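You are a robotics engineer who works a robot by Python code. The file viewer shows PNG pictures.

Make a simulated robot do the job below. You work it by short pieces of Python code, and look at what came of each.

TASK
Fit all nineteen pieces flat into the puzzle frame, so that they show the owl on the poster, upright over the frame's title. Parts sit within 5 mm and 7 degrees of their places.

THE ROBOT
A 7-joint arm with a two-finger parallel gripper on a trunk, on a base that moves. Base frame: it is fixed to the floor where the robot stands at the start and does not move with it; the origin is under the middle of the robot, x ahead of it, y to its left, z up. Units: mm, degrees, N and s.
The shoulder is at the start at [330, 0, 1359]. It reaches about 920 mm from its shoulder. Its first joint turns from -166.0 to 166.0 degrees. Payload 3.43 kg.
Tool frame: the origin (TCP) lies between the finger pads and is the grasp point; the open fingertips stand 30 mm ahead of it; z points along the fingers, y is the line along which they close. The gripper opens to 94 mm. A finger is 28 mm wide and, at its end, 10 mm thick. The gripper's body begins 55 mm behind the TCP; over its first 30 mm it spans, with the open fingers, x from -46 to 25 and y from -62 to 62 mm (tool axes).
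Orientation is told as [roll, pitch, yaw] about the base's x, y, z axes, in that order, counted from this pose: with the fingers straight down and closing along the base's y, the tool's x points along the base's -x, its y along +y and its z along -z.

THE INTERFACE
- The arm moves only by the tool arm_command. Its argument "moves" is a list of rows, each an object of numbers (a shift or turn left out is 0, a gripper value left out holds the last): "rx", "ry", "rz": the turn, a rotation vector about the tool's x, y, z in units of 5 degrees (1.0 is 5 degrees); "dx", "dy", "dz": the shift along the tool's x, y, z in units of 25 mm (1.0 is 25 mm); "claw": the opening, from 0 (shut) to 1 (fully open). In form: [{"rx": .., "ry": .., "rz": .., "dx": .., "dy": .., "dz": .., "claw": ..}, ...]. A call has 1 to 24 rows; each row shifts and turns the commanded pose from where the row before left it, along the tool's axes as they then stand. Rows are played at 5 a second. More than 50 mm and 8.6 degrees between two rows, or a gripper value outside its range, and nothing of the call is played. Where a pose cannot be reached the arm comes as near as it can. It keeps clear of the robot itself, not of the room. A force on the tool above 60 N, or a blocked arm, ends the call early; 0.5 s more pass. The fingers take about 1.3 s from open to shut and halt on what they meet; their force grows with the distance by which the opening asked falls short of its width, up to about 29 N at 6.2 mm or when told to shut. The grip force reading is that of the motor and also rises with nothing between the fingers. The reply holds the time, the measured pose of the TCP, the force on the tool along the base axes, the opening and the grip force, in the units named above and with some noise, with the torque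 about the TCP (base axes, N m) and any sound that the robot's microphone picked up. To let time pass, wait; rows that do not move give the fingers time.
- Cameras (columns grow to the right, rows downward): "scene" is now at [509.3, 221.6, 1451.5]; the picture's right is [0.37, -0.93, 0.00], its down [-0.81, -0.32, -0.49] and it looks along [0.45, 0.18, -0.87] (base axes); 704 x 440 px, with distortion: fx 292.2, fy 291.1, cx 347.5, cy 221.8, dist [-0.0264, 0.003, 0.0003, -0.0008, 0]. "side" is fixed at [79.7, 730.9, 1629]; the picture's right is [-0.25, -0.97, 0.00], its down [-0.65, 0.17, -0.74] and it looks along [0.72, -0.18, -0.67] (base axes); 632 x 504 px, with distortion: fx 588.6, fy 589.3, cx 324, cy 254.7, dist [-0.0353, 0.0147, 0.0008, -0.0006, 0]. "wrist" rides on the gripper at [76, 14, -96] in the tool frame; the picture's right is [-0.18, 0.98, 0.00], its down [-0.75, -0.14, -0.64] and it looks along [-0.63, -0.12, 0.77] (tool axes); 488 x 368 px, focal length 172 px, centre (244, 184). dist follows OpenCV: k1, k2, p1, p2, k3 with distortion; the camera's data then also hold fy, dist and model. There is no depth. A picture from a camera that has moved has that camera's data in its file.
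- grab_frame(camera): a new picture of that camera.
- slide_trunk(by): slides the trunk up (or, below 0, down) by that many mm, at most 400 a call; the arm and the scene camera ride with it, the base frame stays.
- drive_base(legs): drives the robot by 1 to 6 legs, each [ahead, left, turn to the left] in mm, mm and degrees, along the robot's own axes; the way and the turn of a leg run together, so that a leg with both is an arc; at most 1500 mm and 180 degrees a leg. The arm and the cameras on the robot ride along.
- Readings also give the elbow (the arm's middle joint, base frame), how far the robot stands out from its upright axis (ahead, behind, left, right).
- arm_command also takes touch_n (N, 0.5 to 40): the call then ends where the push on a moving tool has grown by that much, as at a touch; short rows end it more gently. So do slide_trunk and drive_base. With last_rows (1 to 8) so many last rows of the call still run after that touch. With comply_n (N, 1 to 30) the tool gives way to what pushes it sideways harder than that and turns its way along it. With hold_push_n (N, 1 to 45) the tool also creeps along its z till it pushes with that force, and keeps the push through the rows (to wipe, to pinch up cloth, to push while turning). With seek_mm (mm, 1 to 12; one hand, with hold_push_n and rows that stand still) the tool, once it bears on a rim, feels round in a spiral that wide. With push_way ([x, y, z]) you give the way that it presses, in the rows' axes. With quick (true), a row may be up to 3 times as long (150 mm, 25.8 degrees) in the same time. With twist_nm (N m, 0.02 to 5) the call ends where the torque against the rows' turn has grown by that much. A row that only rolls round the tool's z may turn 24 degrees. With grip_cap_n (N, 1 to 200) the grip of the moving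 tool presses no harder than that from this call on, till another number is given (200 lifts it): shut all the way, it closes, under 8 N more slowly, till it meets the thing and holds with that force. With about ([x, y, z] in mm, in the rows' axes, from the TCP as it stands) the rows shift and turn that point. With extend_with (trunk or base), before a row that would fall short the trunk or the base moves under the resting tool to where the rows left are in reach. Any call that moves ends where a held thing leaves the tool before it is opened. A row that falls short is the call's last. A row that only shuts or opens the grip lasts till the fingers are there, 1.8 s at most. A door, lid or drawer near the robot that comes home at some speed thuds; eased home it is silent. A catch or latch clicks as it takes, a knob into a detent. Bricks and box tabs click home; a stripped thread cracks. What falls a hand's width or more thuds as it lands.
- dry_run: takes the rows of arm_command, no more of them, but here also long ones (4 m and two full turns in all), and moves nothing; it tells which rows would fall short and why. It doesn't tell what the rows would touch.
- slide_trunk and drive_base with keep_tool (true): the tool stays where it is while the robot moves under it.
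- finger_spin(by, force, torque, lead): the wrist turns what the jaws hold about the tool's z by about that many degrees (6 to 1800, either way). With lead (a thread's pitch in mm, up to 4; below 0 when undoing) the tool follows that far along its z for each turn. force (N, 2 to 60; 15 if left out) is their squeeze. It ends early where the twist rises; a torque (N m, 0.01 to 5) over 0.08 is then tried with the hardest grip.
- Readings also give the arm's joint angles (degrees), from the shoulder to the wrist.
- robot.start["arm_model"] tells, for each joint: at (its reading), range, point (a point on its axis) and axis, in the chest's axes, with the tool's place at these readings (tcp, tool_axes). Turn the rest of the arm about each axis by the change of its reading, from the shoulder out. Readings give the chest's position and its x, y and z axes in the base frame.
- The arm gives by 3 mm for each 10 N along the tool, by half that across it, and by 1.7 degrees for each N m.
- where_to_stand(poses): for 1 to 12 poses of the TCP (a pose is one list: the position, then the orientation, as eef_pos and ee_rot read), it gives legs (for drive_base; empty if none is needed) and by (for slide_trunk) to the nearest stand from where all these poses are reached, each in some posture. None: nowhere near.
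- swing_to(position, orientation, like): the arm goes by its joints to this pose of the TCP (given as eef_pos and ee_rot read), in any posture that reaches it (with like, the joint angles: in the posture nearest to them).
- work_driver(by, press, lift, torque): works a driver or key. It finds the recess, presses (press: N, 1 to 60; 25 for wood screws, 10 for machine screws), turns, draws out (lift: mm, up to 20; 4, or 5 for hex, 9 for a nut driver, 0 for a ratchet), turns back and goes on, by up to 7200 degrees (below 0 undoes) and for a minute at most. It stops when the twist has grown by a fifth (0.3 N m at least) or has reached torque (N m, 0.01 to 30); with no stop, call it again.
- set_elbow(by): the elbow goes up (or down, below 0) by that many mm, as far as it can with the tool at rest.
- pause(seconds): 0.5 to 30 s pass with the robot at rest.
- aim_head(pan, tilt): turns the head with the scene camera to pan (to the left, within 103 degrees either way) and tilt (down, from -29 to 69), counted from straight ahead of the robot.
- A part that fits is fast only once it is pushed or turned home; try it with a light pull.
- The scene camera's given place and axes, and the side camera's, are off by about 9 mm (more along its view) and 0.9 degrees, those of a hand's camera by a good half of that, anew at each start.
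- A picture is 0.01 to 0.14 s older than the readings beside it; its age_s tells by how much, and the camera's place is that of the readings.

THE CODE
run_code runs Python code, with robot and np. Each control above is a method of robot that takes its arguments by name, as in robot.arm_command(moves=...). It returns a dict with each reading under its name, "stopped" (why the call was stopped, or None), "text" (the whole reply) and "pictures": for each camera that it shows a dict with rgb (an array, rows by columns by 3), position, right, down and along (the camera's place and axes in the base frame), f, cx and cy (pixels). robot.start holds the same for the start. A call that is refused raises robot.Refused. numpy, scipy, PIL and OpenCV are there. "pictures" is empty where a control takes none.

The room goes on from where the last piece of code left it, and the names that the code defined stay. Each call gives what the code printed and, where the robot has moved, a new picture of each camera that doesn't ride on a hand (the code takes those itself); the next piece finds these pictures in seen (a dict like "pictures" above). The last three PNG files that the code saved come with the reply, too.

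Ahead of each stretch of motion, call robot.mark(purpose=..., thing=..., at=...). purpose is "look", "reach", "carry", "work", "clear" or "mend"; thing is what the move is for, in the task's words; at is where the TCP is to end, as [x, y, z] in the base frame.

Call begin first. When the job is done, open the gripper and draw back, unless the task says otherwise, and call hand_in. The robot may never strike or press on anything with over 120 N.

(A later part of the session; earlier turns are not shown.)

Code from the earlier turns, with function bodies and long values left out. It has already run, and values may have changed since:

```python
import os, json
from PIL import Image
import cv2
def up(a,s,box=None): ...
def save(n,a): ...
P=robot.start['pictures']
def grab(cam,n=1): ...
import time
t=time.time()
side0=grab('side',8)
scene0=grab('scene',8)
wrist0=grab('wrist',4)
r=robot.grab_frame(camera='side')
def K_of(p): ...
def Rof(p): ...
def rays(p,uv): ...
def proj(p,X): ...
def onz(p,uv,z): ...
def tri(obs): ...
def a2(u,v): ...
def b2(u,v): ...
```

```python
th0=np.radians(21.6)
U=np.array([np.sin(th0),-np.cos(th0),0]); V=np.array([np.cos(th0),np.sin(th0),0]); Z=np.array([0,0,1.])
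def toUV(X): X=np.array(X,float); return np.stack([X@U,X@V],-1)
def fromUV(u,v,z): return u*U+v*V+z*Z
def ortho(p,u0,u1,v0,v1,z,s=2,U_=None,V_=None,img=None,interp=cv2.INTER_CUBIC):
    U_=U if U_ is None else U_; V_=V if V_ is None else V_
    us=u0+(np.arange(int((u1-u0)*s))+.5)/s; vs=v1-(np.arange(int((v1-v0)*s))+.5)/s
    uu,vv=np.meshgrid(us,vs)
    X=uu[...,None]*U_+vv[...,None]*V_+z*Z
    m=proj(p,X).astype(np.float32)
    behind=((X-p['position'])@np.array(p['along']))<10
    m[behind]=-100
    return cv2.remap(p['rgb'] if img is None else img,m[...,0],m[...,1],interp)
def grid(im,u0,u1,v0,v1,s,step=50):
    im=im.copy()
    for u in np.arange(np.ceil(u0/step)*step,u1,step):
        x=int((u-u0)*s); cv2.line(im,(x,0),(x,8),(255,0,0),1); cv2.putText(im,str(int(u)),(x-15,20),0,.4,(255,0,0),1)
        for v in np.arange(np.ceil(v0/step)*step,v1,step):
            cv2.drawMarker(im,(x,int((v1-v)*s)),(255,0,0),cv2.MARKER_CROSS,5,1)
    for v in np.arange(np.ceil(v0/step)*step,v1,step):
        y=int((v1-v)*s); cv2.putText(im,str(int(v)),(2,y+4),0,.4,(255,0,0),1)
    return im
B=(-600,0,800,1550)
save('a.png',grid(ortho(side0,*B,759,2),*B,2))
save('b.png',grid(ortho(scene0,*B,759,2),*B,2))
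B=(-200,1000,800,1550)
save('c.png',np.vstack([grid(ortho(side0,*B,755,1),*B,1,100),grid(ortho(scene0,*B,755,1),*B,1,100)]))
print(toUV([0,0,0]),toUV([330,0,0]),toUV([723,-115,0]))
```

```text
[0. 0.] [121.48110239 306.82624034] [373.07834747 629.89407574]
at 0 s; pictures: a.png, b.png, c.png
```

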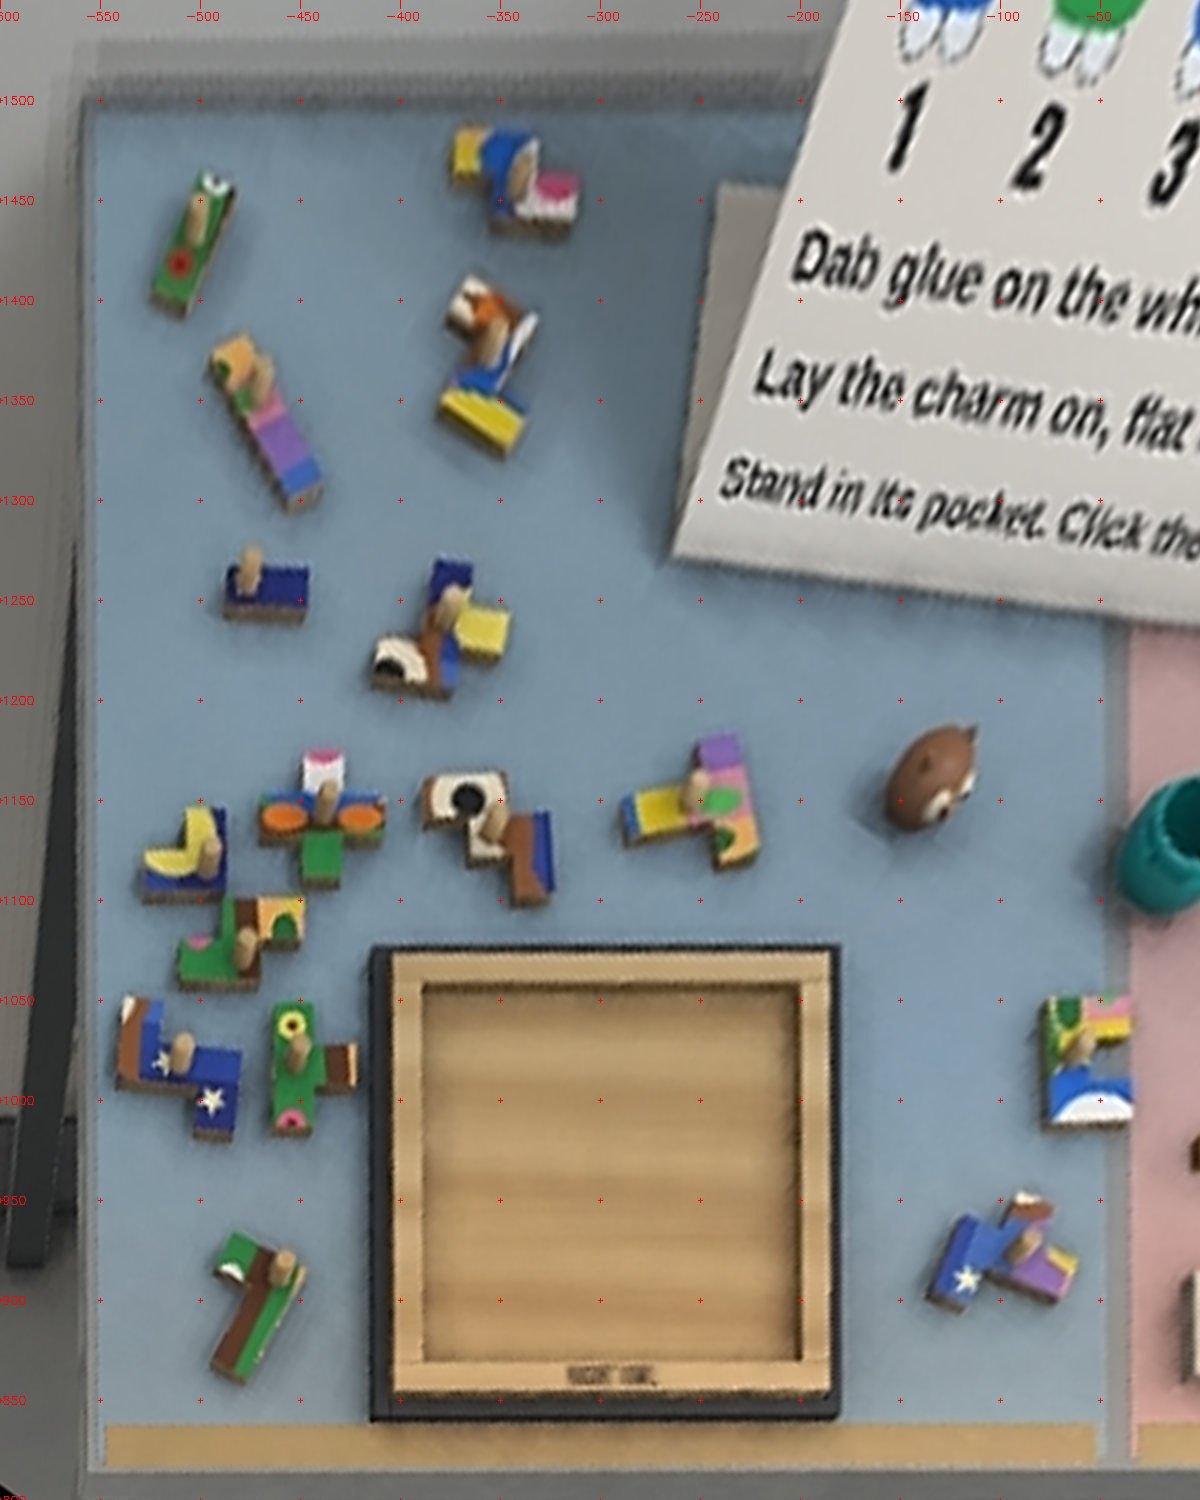

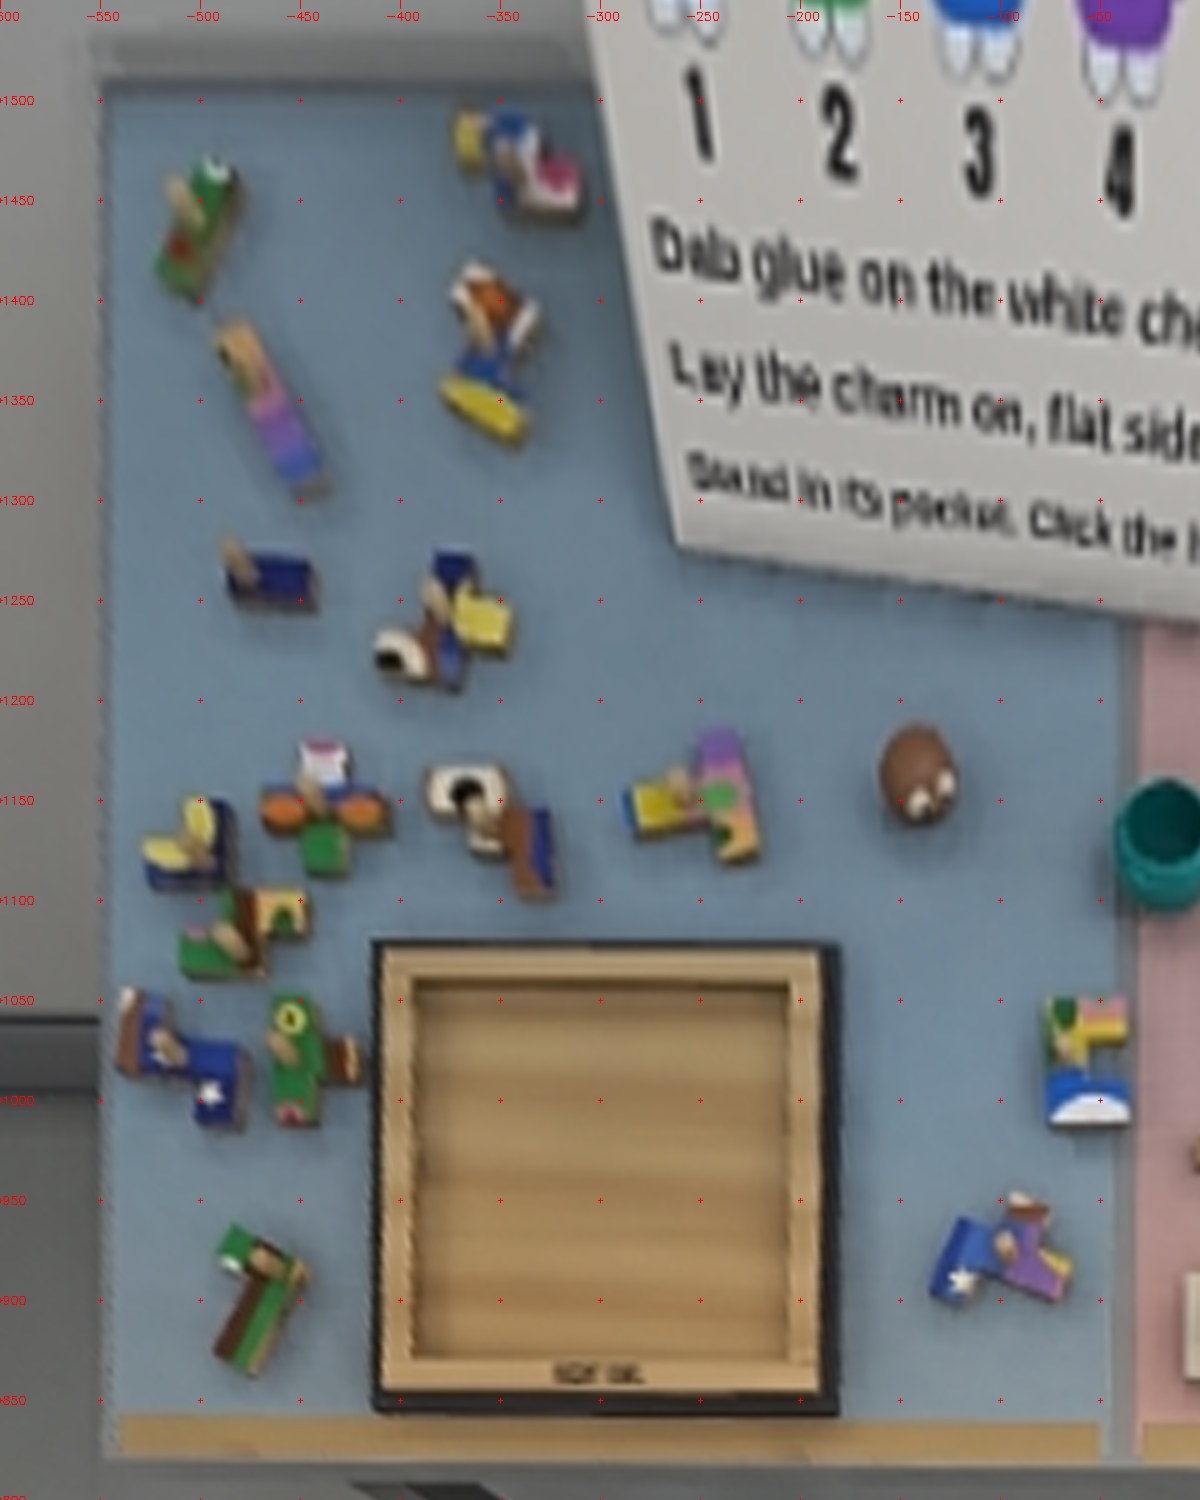

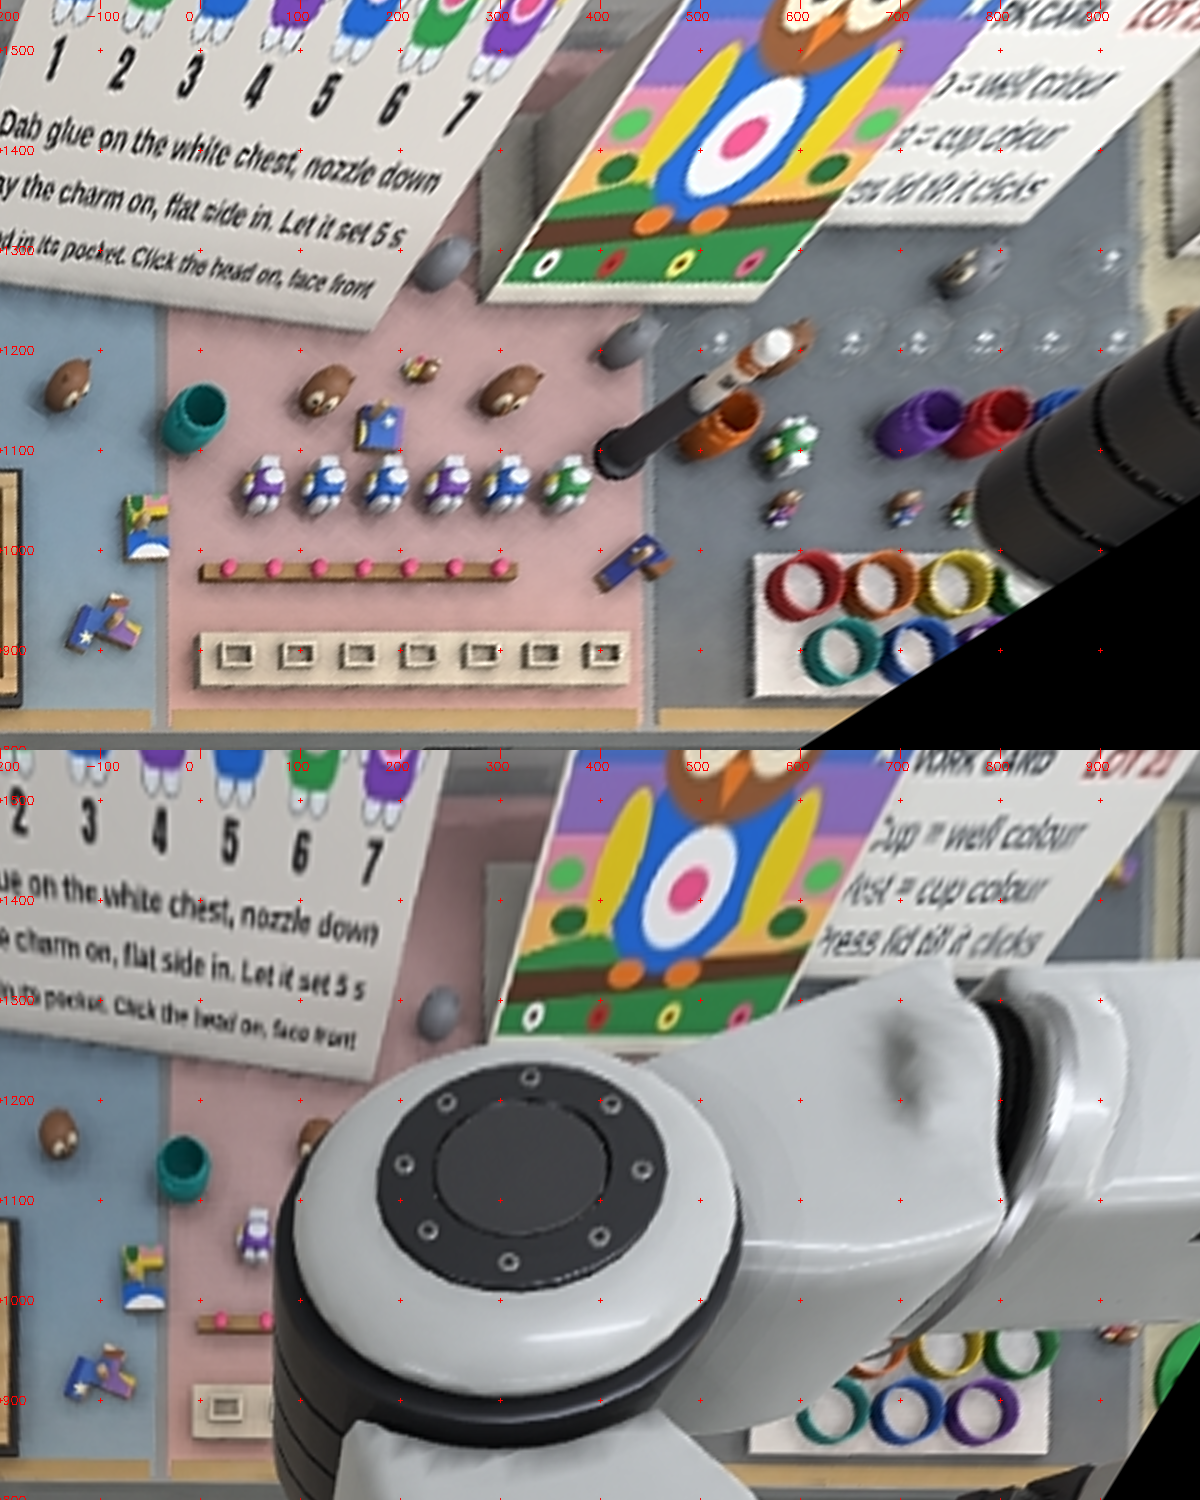

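```python
def c2(u,v): return (360+(u+.5)/6-.5,20+(v+.5)/6-.5)
src=np.float32([c2(145,300),c2(588,157),c2(716,716),c2(301,899)])
N=900
H=cv2.getPerspectiveTransform(src,np.float32([[0,0],[N,0],[N,N],[0,N]])-.5)
poster=cv2.warpPerspective(side0['rgb'],H,(N,N),flags=cv2.INTER_CUBIC)
pg=poster.copy()
for i in range(10):
    cv2.line(pg,(i*100,0),(i*100,N),(0,0,0),1); cv2.line(pg,(0,i*100),(N,i*100),(0,0,0),1)
for i in range(9):
    for j in range(9): cv2.putText(pg,f'{i},{j}',(j*100+3,i*100+14),0,.4,(255,0,0),1)
save('a.png',pg)
init={'red':(-503,1428),'chest':(-343,1462),'beak':(-355,1368),'strip':(-468,1340),'dom':(-467,1256),'eyeR':(-380,1237),'T':(-255,1148),'feet':(-440,1142),'eyeL':(-355,1135),'moon':(-508,1123),'leaf':(-480,1080),'stars':(-510,1020),'flow':(-445,1017),'branch':(-472,898),'U':(-57,1020),'starL':(-100,925),'sq':(180,1125),'L':(435,985)}
tiles=[]
for k,(u,v) in init.items():
    im=ortho(side0,u-50,u+50,v-50,v+50,759,3); cv2.putText(im,k,(5,20),0,.7,(255,255,255),2); tiles.append(im)
tiles+= [tiles[0]*0]*2
save('b.png',np.vstack([np.hstack(tiles[i*5:i*5+5]) for i in range(4)]))
```

```text
at 0 s; pictures: a.png, b.png
```

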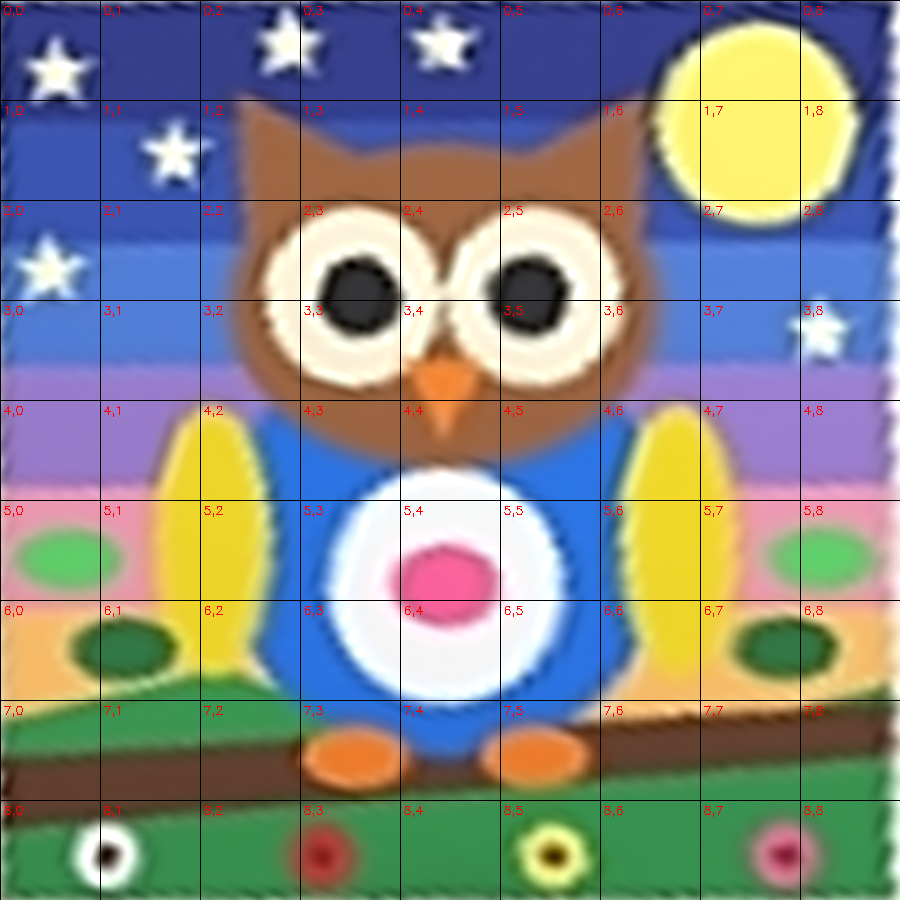

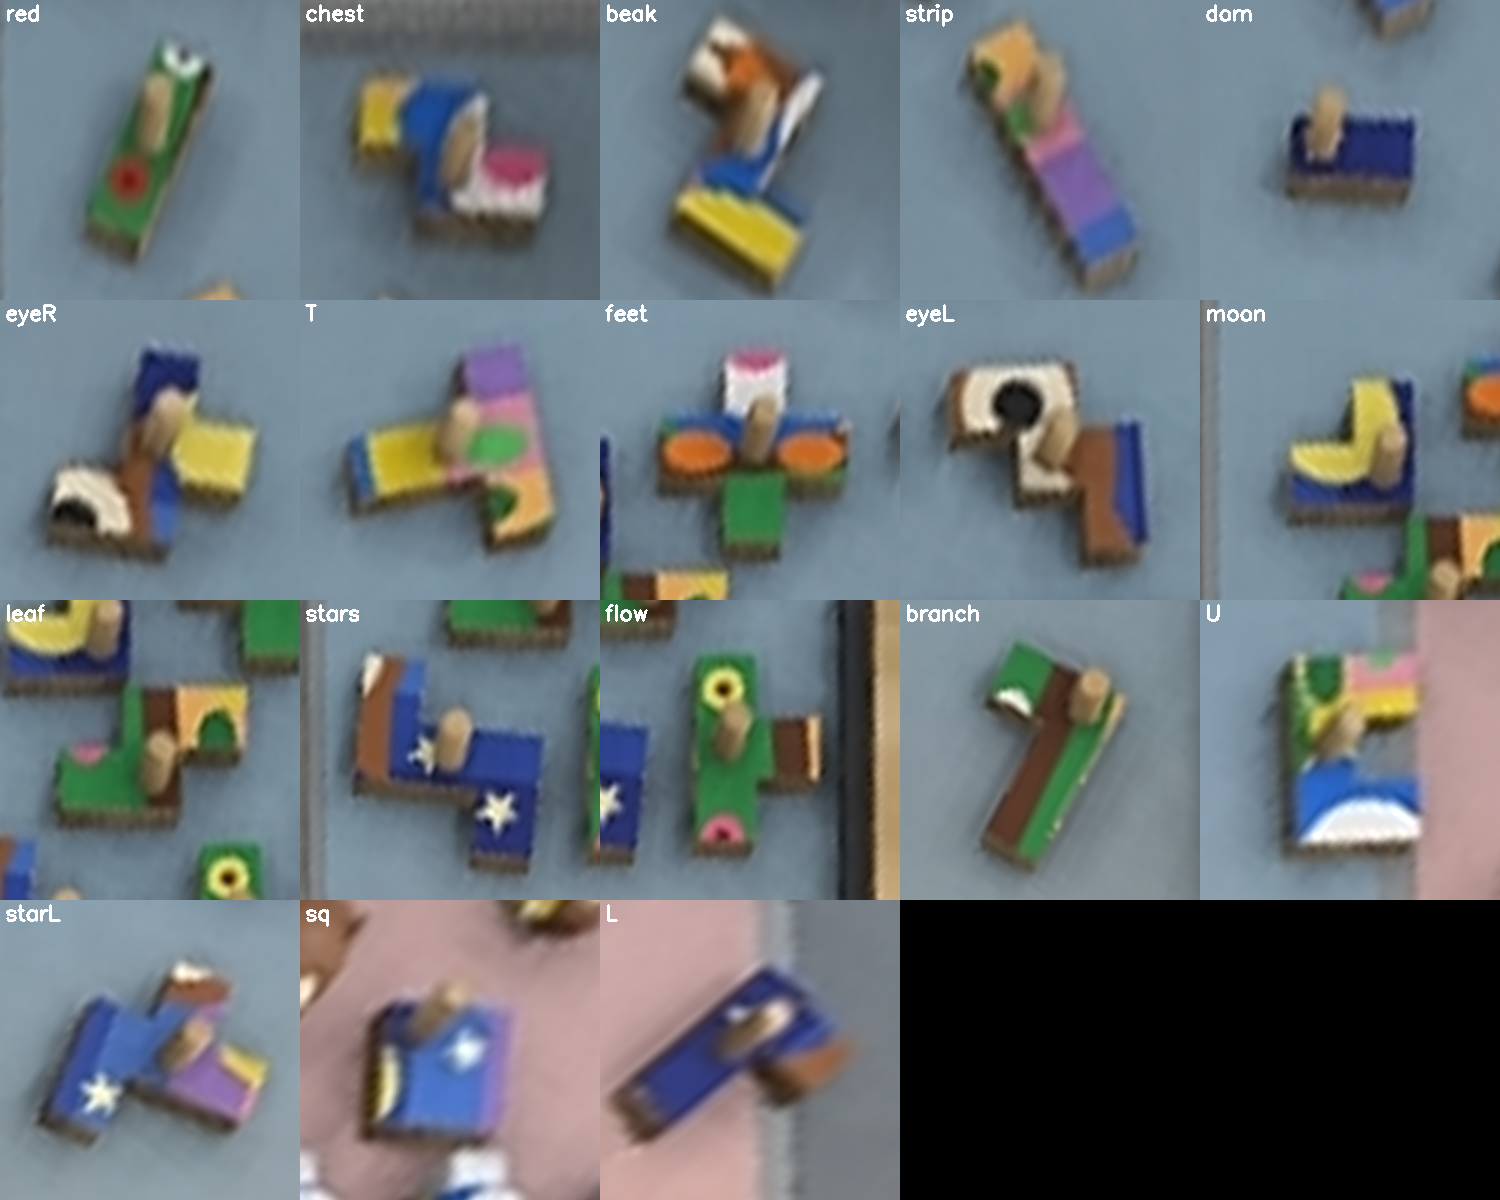

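```python
CELLS=dict(red=[(8,1),(8,2),(8,3)],branch=[(7,0),(7,1),(7,2),(8,0)],feet=[(6,4),(7,3),(7,4),(7,5),(8,4)],flow=[(8,5),(8,6),(8,7),(7,6)],
 leaf=[(8,8),(7,8),(7,7),(6,7)],T=[(4,8),(5,8),(6,8),(5,7),(5,6)],strip=[(3,0),(4,0),(5,0),(6,0)],U=[(5,1),(6,1),(6,2),(6,3),(5,3)],
 beak=[(3,4),(4,4),(4,3),(4,2),(5,2)],chest=[(5,4),(5,5),(6,5),(6,6)],starL=[(2,0),(2,1),(3,1),(4,1),(3,2)],stars=[(0,0),(1,0),(1,1),(1,2),(2,2)],
 dom=[(0,1),(0,2)],L=[(0,3),(0,4),(0,5),(1,3)],eyeL=[(3,3),(2,3),(2,4),(1,4),(1,5)],eyeR=[(0,6),(1,6),(2,6),(1,7),(2,5)],moon=[(0,7),(0,8),(1,8)],
 sq=[(2,7),(2,8),(3,7),(3,8)],P=[(3,5),(3,6),(4,5),(4,6),(4,7)])
KNOB=dict(red=(8,2),branch=(7,0),feet=(7,4),flow=(8,6),leaf=(7,8),T=(5,7),strip=(5,0),U=(6,2),beak=(4,3),chest=(5,5),starL=(3,1),stars=(1,1),dom=(0,2),L=(0,4),eyeL=(2,4),eyeR=(1,6),moon=(0,8),sq=(2,8),P=(4,6))
allc=sum(CELLS.values(),[]); print(len(allc),len(set(allc)))
def uvz(X): X=np.array(X,float); return np.round(np.r_[toUV(X),X[2]],1)
print('wall floor scene',[uvz(x) for x in onz(scene0,[(112,203),(160,203),(95,239),(250,308)],0)])
print('side floor',[uvz(x) for x in onz(side0,[(0,468),(130,437),(145,449),(495,418)],0)])
print('wrist floor',[uvz(x) for x in onz(wrist0,[(770/3,298/3),(478/3,498/3),(290/3,622/3)],0)])
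for n,(s,c) in dict(cardTL=((178.5,110.5),(268,21)),cardTR=((357,69),(427.5,33.5)),cardBL=((219,251),(274,134)),cardBR=((384,196),(407,147)),postTL=((378,54),(459.5,27.5)),postTR=((455.5,31),(558,29.5)),wcTR=((512,59),(614.5,80.5))).items():
    X,e=tri([(side0,s),(scene0,c)]); print(n,uvz(X),e)
def pose(u,v,z,yaw): return [*map(float,fromUV(u,v,z)),0,0,yaw]
for name,ps in dict(all=[pose(-295,965,800,21.6),pose(-343,1455,800,21.6),pose(-503,1428,800,21.6),pose(-470,900,800,21.6),pose(-57,1020,800,21.6)],
    allb=[pose(-295,965,800,21.6),pose(-343,1455,800,21.6),pose(-503,1428,800,21.6),pose(-470,900,800,21.6),pose(180,1125,800,21.6)],
    P=[pose(900,1430,800,21.6)],L=[pose(435,985,800,21.6),pose(180,1125,800,21.6),pose(-295,965,800,21.6)]).items():
    try: print(name,robot.where_to_stand(poses=ps))
    except Exception as e: print(e)
save('a.png',up(side0['rgb'],2))
```

```text
81 81
wall floor scene [array([-1431.2,  1498.3,     0. ]), array([-1136.9,  1497.4,     0. ]), array([-1432.9,  1257.6,     0. ]), array([-496.3,  882. ,    0. ])]
side floor [array([-922.6, 1607.4,    0. ]), array([-566.2, 1478.7,    0. ]), array([-545. , 1413.3,    0. ]), array([397.8, 861.2,   0. ])]
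wrist floor [array([420. , 855.2,   0. ]), array([1357. ,  869.3,    0. ]), array([2300.8,  870.5,    0. ])]
cardTL [-238.5 1432.1 1027.6] [array([-0.1, -0.2]), array([0. , 0.2])]
cardTR [ 196.  1374.1 1024.6] [array([-0. , -0.3]), array([-0.1,  0.3])]
cardBL [-261.4 1279.1  753.5] [array([-0.2, -0.3]), array([0. , 0.3])]
cardBR [ 172.4 1220.5  753.6] [array([-0.2, -0.4]), array([0. , 0.4])]
postTL [ 289.  1407.2 1025.6] [array([0.1, 0.2]), array([ 0.1, -0.2])]
postTR [ 571.3 1416.2 1019. ] [array([ 0. , -0.4]), array([-0.2,  0.4])]
wcTR [ 876.  1434.5  854.7] [array([0.1, 0.2]), array([ 0.1, -0.2])]
all {'stopped': None, 'text': 'legs: [[600.0, 450.0, 0.0], [0.0, 0.0, 15.0]]\nby: -100.0', 'legs': [[600.0, 450.0, 0.0], [0.0, 0.0, 15.0]], 'by': -100.0, 'pictures': {}}
allb {'stopped': None, 'text': 'legs: [[600.0, 450.0, 0.0], [0.0, 0.0, 15.0]]\nby: -100.0', 'legs': [[600.0, 450.0, 0.0], [0.0, 0.0, 15.0]], 'by': -100.0, 'pictures': {}}
P {'stopped': None, 'text': 'legs: [[900.0, -450.0, 0.0]]\nby: 0.0', 'legs': [[900.0, -450.0, 0.0]], 'by': 0.0, 'pictures': {}}
L {'stopped': None, 'text': 'legs: [[300.0, 150.0, 0.0]]\nby: -100.0', 'legs': [[300.0, 150.0, 0.0]], 'by': -100.0, 'pictures': {}}
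at 0 s; pictures: scene, side, a.png
```

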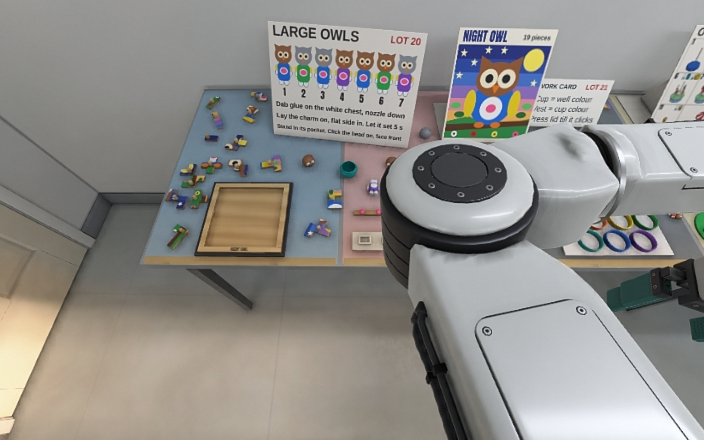

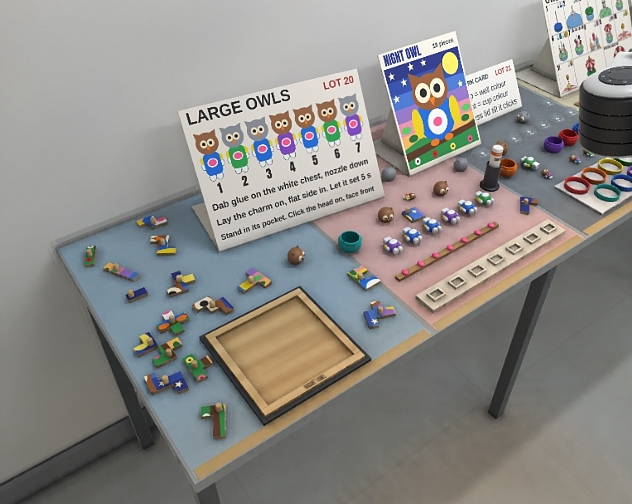

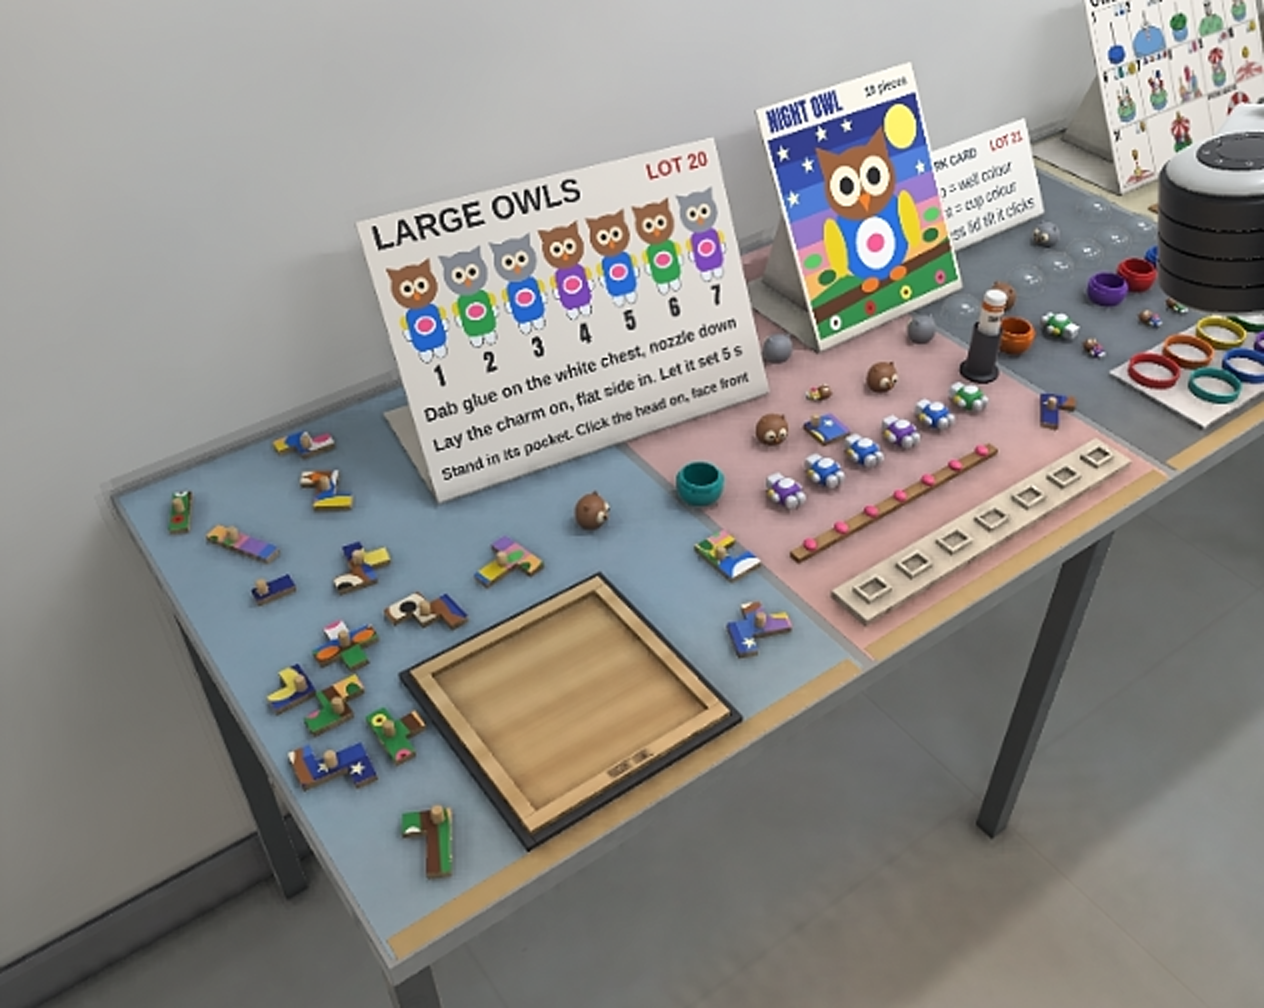

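```python
from scipy.spatial.transform import Rotation as Rot, Slerp
from scipy.optimize import least_squares
AM=robot.start['arm_model']
R0=np.diag([-1.,1,-1])
def Rtool(rpy): return Rot.from_euler('xyz',rpy,degrees=True).as_matrix()@R0
def rpy_of(R): return Rot.from_matrix(R@R0.T).as_euler('xyz',degrees=True)
def fk(q,full=False):
    R=np.eye(3); t=np.zeros(3); pts=[]
    for i in range(7):
        p=np.array(AM['point'][i]); a=np.array(AM['axis'][i]); a=a/np.linalg.norm(a)
        pts.append(R@p+t)
        Ri=Rot.from_rotvec(a*np.radians(q[i]-AM['at'][i])).as_matrix()
        t=R@(p-Ri@p)+t; R=R@Ri
    out=(R@np.array(AM['tcp'])+t, R@np.array(AM['tool_axes']).T)
    return out+(pts,) if full else out
lo=np.array(AM['range'])[:,0]; hi=np.array(AM['range'])[:,1]
def ik(p,R,q0,w=.05):
    def f(q):
        a,b=fk(q); return np.r_[a-p,Rot.from_matrix(b@R.T).as_rotvec()*300,w*(q-q0)]
    s=least_squares(f,np.clip(q0,lo+.1,hi-.1),bounds=(lo,hi)); return s.x,np.linalg.norm(s.fun[:6])
q0=np.array(AM['at'])
for sh in [(-40,700,1260),(-40,720,1200),(-250,830,1200),(-300,800,1160)]:
    print('shoulder',sh)
    for n,(u,v) in dict(fBL=(-380,880),fBR=(-210,880),fTR=(-210,1050),fTL=(-380,1050),L=(440,990),sq=(170,1135),moon=(-497,1118),dom=(-477,1256),red=(-503,1435),chest=(-343,1455),starL=(-93,922)).items():
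        p=np.array([v-sh[1],-(u-sh[0]),800-sh[2]]); q,e=ik(p,Rtool([0,0,0]),q0)
        print('  ',n,np.round(q),round(e,1),np.round(fk(q,1)[2][3]+[0,0,sh[2]]))
r=robot.dry_run(moves=[dict(dx=2,dy=8,dz=11)]); print(r)
```

```text
shoulder (-40, 700, 1260)
   fBL [-111.   81.  123.  100.  -73.  -60.    4.] 0.1 [-100.  350. 1180.]
   fBR [-93.  86. 135. 123. -57. -56. -42.] 0.1 [   6.  369. 1205.]
   fTR [-80.  72. 115.  99. -67. -70. -28.] 0.1 [  95.  337. 1133.]
   fTL [-89.  70. 106.  79. -73. -71.   5.] 0.1 [  42.  344. 1124.]
   L [ 22.  62.  87.  60. -64. -79. -84.] 0.1 [ 289. -159. 1086.]
   sq [-22.  61.  96.  81. -62. -80. -62.] 0.0 [ 313.   89. 1078.]
   moon [-72.  67.  88.  37. -74. -72.  33.] 0.2 [ 142.  312. 1114.]
   dom [-32.  69. -91.  23.  81. -68.  57.] 29.4 [ 273.  215. 1127.]
   red [ -26.   73. -102.   23.   88.  -56.   53.] 160.2 [ 300.  189. 1145.]
   chest [ -16.   72. -100.   23.   88.  -59.   42.] 115.0 [ 328.  131. 1141.]
   starL [-76.  75. 130. 126. -53. -69. -62.] 0.1 [ 113.  335. 1142.]
shoulder (-40, 720, 1200)
   fBL [-117.   84.  117.  108.  -75.  -66.    5.] 0.1 [-138.  342. 1147.]
   fBR [-100.   91.  130.  132.  -61.  -61.  -39.] 0.1 [ -34.  371. 1182.]
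   fTR [-84.  76. 111. 109. -70. -75. -30.] 0.1 [  71.  352. 1100.]
   fTL [-94.  75. 104.  88. -75. -76.   2.] 0.1 [  12.  357. 1093.]
   L [ 21.  66.  86.  70. -66. -85. -91.] 0.1 [ 304. -154. 1049.]
   sq [-24.  65.  94.  91. -65. -86. -68.] 0.0 [ 321.  105. 1042.]
   moon [-80.  71.  90.  52. -75. -78.  27.] 0.1 [  99.  339. 1081.]
   dom [-38.  67. -42.  19.  38. -81.  51.] 5.2 [ 261.  238. 1081.]
   red [-27.  77. -98.  23.  88. -62.  52.] 132.1 [ 303.  196. 1109.]
   chest [-16.  76. -96.  23.  87. -66.  41.] 85.3 [ 333.  137. 1105.]
   starL [-80.  79. 125. 136. -57. -75. -64.] 0.1 [  95.  349. 1109.]
shoulder (-250, 830, 1200)
   fBL [-102.   96.  147.  147.  -41.  -56.  -57.] 0.1 [ -57.  368. 1211.]
   fBR [ -33.   73.  143.  147.  -39.  -80. -127.] 34.5 [ 303.  168. 1063.]
   fTR [-62.  69. 119. 134. -55. -85. -78.] 0.0 [ 187.  286. 1052.]
   fTL [-90.  84. 123. 128. -63. -69. -45.] 0.1 [  31.  366. 1138.]
   L [ 83.  72. -80.  23.  73. -76. -60.] 15.0 [  83. -347. 1091.]
   sq [  9.  64.  88.  78. -64. -87. -88.] 0.0 [ 324.  -92. 1041.]
   moon [-96.  79. 112. 107. -72. -72. -17.] 0.1 [-1.000e+00  3.630e+02  1.115e+03]
   dom [-76.  72. 101.  86. -73. -79. -14.] 0.1 [ 122.  331. 1080.]
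   red [-42.  72.  84.  28. -76. -77.  13.] 0.3 [ 288.  208. 1088.]
   chest [-34.  71.  86.  41. -74. -78.  -8.] 0.2 [ 312.  166. 1081.]
   starL [ -36.   51.  121.  141.  -43. -104. -110.] 0.1 [241. 135. 950.]
shoulder (-300, 800, 1160)
   fBL [-108.   82.  131.  147.  -54.  -76.  -46.] 31.2 [ -88.  355. 1086.]
   fBR [ -17.   81.  129.  147.  -55.  -78. -137.] 26.7 [ 356.   78. 1081.]
   fTR [-51.  67. 107. 131. -62. -93. -82.] 0.0 [ 238.  241. 1005.]
   fTL [-82.  80. 114. 131. -66. -80. -53.] 0.1 [  81.  355. 1079.]
   L [ 82.  78. -92.  23.  85. -73. -58.] 51.9 [  91. -353. 1081.]
   sq [ 18.  70.  85.  65. -70. -86. -83.] 0.1 [ 323. -141. 1039.]
   moon [-89.  78. 106. 112. -73. -80. -25.] 0.1 [  40.  361. 1076.]
   dom [-69.  74.  96.  88. -74. -84. -21.] 0.0 [ 161.  318. 1052.]
   red [-36.  75.  83.  28. -77. -80.   8.] 0.3 [ 311.  183. 1070.]
   chest [-26.  75.  83.  34. -76. -81.  -9.] 0.2 [ 340.  121. 1066.]
   starL [ -23.   51.  104.  136.  -53. -109. -112.] 0.1 [275.  75. 920.]
{'stopped': None, 'text': 'every row is in reach', 'every row is in reach': '', 'pictures': {}}
at 0 s; pictures: scene, side
```

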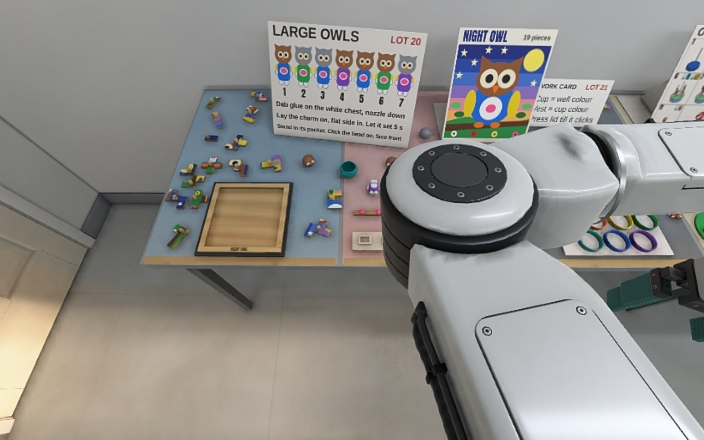

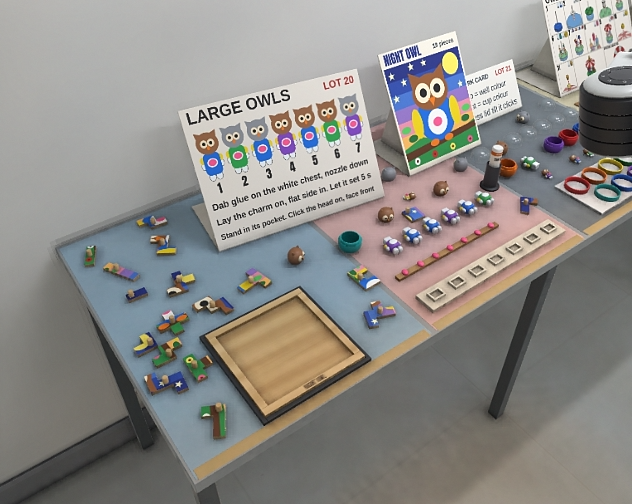

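```python
LOG=[]; ST={}
def upd(r):
    if 'eef_pos' in r:
        ST.update({k:v for k,v in r.items() if k not in('pictures','text')})
        LOG.append({k:v for k,v in r.items() if k!='pictures'})
    return r
upd(robot.start)
def leg_to(u,v,head):
    x,y,h=ST['robot x, y, heading']; t=fromUV(u,v,0)[:2]-[x,y]
    dth=np.radians(head-h); a=np.radians(h)+dth/2
    d=np.array([[np.cos(a),np.sin(a)],[-np.sin(a),np.cos(a)]])@t/np.sinc(dth/2/np.pi)
    return [float(d[0]),float(d[1]),float(head-h)]
leg=leg_to(-60,370,21.6); print(leg)
robot.mark(purpose='reach',thing='puzzle pieces',at=[float(x) for x in fromUV(55,1093,1100)])
r=upd(robot.drive_base(legs=[leg])); print(r['text']); print(list(r['pictures']))
r=upd(robot.slide_trunk(by=-110)); print(r['text'])
for i in range(4):
    p=robot.grab_frame(camera='wrist')['pictures']['wrist']; print(p['position'],p['right'],p['along'],p['age_s'])
save('a.png',up(p['rgb'],3))
```

```text
[356.41105090273504, 130.17111226913502, 21.5]
time: 3.7
eef_pos: [1034.8, 354.8, 1099.2]
ee_rot: [0.0, -0.1, 21.8]
contact_force: [-1.2, -0.4, -0.1]
torque: [0.04, -0.04, 0.01]
gripper_width: 93.9
gripper_force: 0.0
joint angles: [-39.4, 75.8, 87.0, 109.7, -77.5, -97.5, -69.1]
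elbow: [835.9, 615.7, 1269.9]
trunk travel left (down, up): [-554.0, 56.0]
robot x, y, heading: [320.7, 191.9, 21.7]
stands out: [830.0, 450.0, 342.0, 321.0]
chest position: [628.2, 316.1, 1358.0]
chest axes: [[0.9284, 0.3715, 0.0], [-0.3715, 0.9284, 0.0], [0.0, 0.0001, 1.0]]
head pan, tilt: [21.6, 60.7]
[]
time: 5.6
eef_pos: [1034.8, 355.0, 989.6]
ee_rot: [0.0, -0.1, 21.8]
contact_force: [-0.6, -0.5, 0.5]
torque: [-0.02, 0.03, 0.0]
gripper_width: 93.9
gripper_force: 0.1
joint angles: [-39.4, 75.4, 86.9, 109.7, -77.2, -97.7, -69.1]
elbow: [833.2, 614.2, 1157.3]
trunk travel left (down, up): [-444.0, 166.0]
robot x, y, heading: [320.5, 191.7, 21.7]
stands out: [830.0, 450.0, 342.0, 322.0]
chest position: [627.7, 315.6, 1250.1]
chest axes: [[0.9285, 0.3712, -0.0002], [-0.3712, 0.9285, 0.0], [0.0002, 0.0001, 1.0]]
head pan, tilt: [21.6, 60.7]
[ 958.6  337.4 1085.2] [-1.938e-01  9.811e-01 -9.000e-04] [ 0.6301  0.1237 -0.7666] 0.123
[ 958.6  337.4 1085.2] [-1.938e-01  9.811e-01 -9.000e-04] [ 0.6301  0.1237 -0.7666] 0.123
[ 958.6  337.4 1085.2] [-1.938e-01  9.811e-01 -9.000e-04] [ 0.6301  0.1237 -0.7666] 0.123
[ 958.6  337.4 1085.2] [-1.938e-01  9.811e-01 -9.000e-04] [ 0.6301  0.1237 -0.7666] 0.123
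at 6 s; pictures: scene, side, a.png
```

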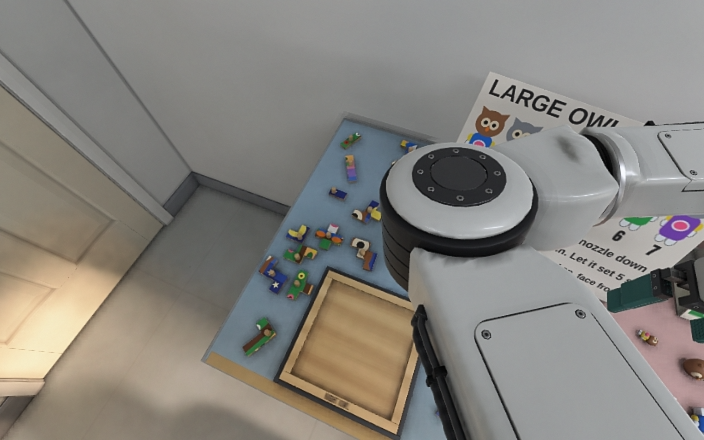

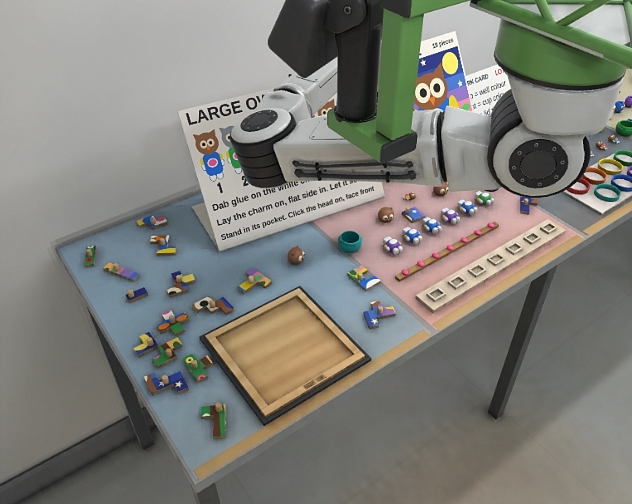

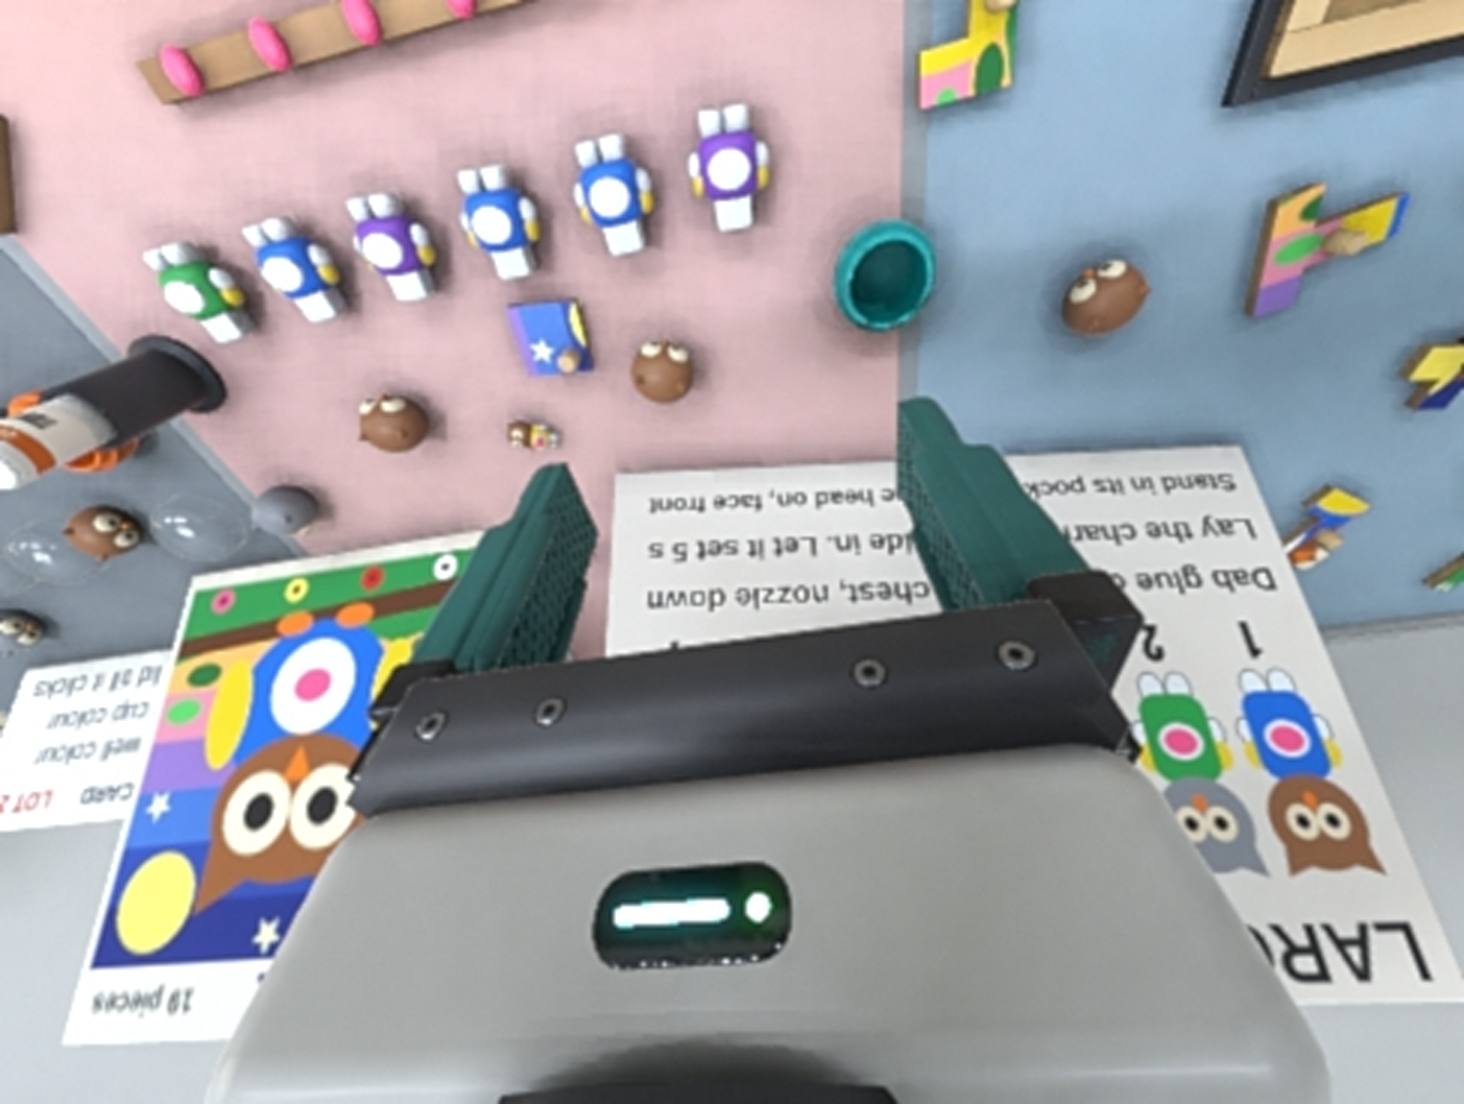

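```python
VIEWS=[]
def snap(tag,n=3):
    p=grab('wrist',n); p['tag']=tag; p['st']=dict(ST); VIEWS.append(p); return p
snap('high0')
CLAW=[1.0]
def Rpsi(psi,lean=0,lean_dir=None):
    R=Rtool([0,0,21.6+psi])
    if lean: R=R@Rot.from_euler('y',lean,degrees=True).as_matrix()
    return R
def cur():
    return np.array(ST['eef_pos'],float),Rtool(ST['ee_rot'])
def rows_from(poses,claws,p0,R0_):
    rows=[]; p,R=p0,R0_
    for (pn,Rn),c in zip(poses,claws):
        d=R.T@(pn-p)/25; w=np.degrees(Rot.from_matrix(R.T@Rn).as_rotvec())/5
        row=dict(dx=d[0],dy=d[1],dz=d[2],rx=w[0],ry=w[1],rz=w[2])
        if c is not None: row['claw']=c
        rows.append({k:float(round(v,5)) for k,v in row.items()}); p,R=pn,Rn
    return rows
PSI=[0.2]
def plan(wps,vmax=42,wmax=8.3,start=None,rnd=25):
    """wps: list of (pos, psi, tilt rotvec(base, deg)); smooth rounded path, eased; psi is unwrapped"""
    p0,Rc=cur() if start is None else start
    rp=rpy_of(Rc); psi0=rp[2]-21.6; psi0+=360*np.round((PSI[0]-psi0)/360)
    t0=np.degrees(Rot.from_matrix(Rc@Rpsi(psi0).T).as_rotvec())
    S=[np.r_[p0,psi0,t0]]+[np.r_[w[0],w[1],(w[2] if len(w)>2 else np.zeros(3))] for w in wps]
    S=np.array(S,float)
    def cost(d): return np.maximum(np.linalg.norm(d[...,:3],axis=-1)/vmax,np.linalg.norm(d[...,3:],axis=-1)/wmax)
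    pts=[S[0]]
    for i in range(1,len(S)-1):
        a,b,c=S[i-1],S[i],S[i+1]
        la=max(np.linalg.norm((b-a)[:3]),1e-6); lc=max(np.linalg.norm((c-b)[:3]),1e-6)
        A=b+(a-b)*min(.45,rnd/la); C=b+(c-b)*min(.45,rnd/lc)
        for t in np.linspace(0,1,12): pts.append((1-t)**2*A+2*t*(1-t)*b+t*t*C)
    pts.append(S[-1]); pts=np.array(pts)
    s=np.r_[0,np.cumsum(cost(np.diff(pts,axis=0)))+1e-9*np.arange(1,len(pts))]; L=s[-1]
    n=1
    while True:
        w=np.ones(n)
        if n>=3: w[0]=.55; w[-1]=.4
        if n>=6: w[-2]=.75
        if w.sum()>=L: break
        n+=1
    ss=np.cumsum(w)/w.sum()*L
    Q=np.stack([np.interp(ss,s,pts[:,k]) for k in range(7)],1)
    poses=[(q[:3],Rot.from_rotvec(np.radians(q[4:])).as_matrix()@Rpsi(q[3])) for q in Q]
    return poses,(p0,Rc),S[-1][3]
def show(r):
    print('t',r.get('time'),'uvz',np.round(np.r_[toUV(r['eef_pos']),r['eef_pos'][2]],2),'rot',r['ee_rot'],'F',r['contact_force'],'w',r['gripper_width'],r['gripper_force'],'q',r['joint angles'],'elb',uvz(r['elbow']),'STOP' if r['stopped'] else '',r['stopped'] or '',[ (k,r[k]) for k in r if 'sound' in k or 'heard' in k])
def go(wps,claw=None,claw_from=0,dry=True,vmax=42,wmax=8.3,rnd=25,**kw):
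    poses,(p0,Rc),psi=plan(wps,vmax,wmax,rnd=rnd)
    cl=[(claw if (claw is not None and i>=min(claw_from,len(poses)-1)) else None) for i in range(len(poses))]
    rows=rows_from(poses,cl,p0,Rc)
    if dry and len(rows)<=24:
        d=robot.dry_run(moves=rows)
        if 'every row is in reach' not in d['text']: print('DRY',d['text']); raise RuntimeError('dry')
    nch=int(np.ceil(len(rows)/24)); sz=int(np.ceil(len(rows)/nch))
    for i in range(0,len(rows),sz):
        r=upd(robot.arm_command(moves=rows[i:i+sz],**kw))
        if r['stopped']: break
    PSI[0]=psi; 
    if claw is not None: CLAW[0]=claw
    print(len(rows),'rows',end=' '); show(r); return r
def mark(purpose,thing,at): robot.mark(purpose=purpose,thing=thing,at=[float(round(x,1)) for x in at])
tgt=fromUV(-93,922,850)
mark('reach','puzzle piece with the left star',fromUV(-93,922,795))
r=go([(tgt,62)],claw=0.32)
print(r['text']); print(uvz(tgt))
p=snap('starL_h')
save('a.png',up(p['rgb'],3))
```

```text
9 rows t 7.9 uvz [-93.56 921.99 848.6 ] rot [0.2, 0.2, 83.5] F [-0.2, 0.3, 0.0] w 29.9 0.0 q [-85.5, 62.1, 115.8, 134.1, -53.0, -93.0, -115.9] elb [-380.1  756.  1060. ]   []
time: 7.9
eef_pos: [822.8, 426.4, 848.6]
ee_rot: [0.2, 0.2, 83.5]
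contact_force: [-0.2, 0.3, 0.0]
torque: [0.03, -0.01, 0.0]
gripper_width: 29.9
gripper_force: 0.0
joint angles: [-85.5, 62.1, 115.8, 134.1, -53.0, -93.0, -115.9]
elbow: [563.0, 631.7, 1060.0]
joints allow a turn about the tool's z of: [100.0, -80.0]
trunk travel left (down, up): [-444.0, 166.0]
robot x, y, heading: [320.5, 191.7, 21.7]
stands out: [654.0, 450.0, 397.0, 322.0]
chest position: [625.8, 315.8, 1249.0]
chest axes: [[0.9286, 0.3712, -0.0001], [-0.3712, 0.9286, -0.0001], [0.0001, 0.0001, 1.0]]
head pan, tilt: [21.6, 60.7]
[-93. 922. 850.]
at 8 s; pictures: scene, side, a.png
```

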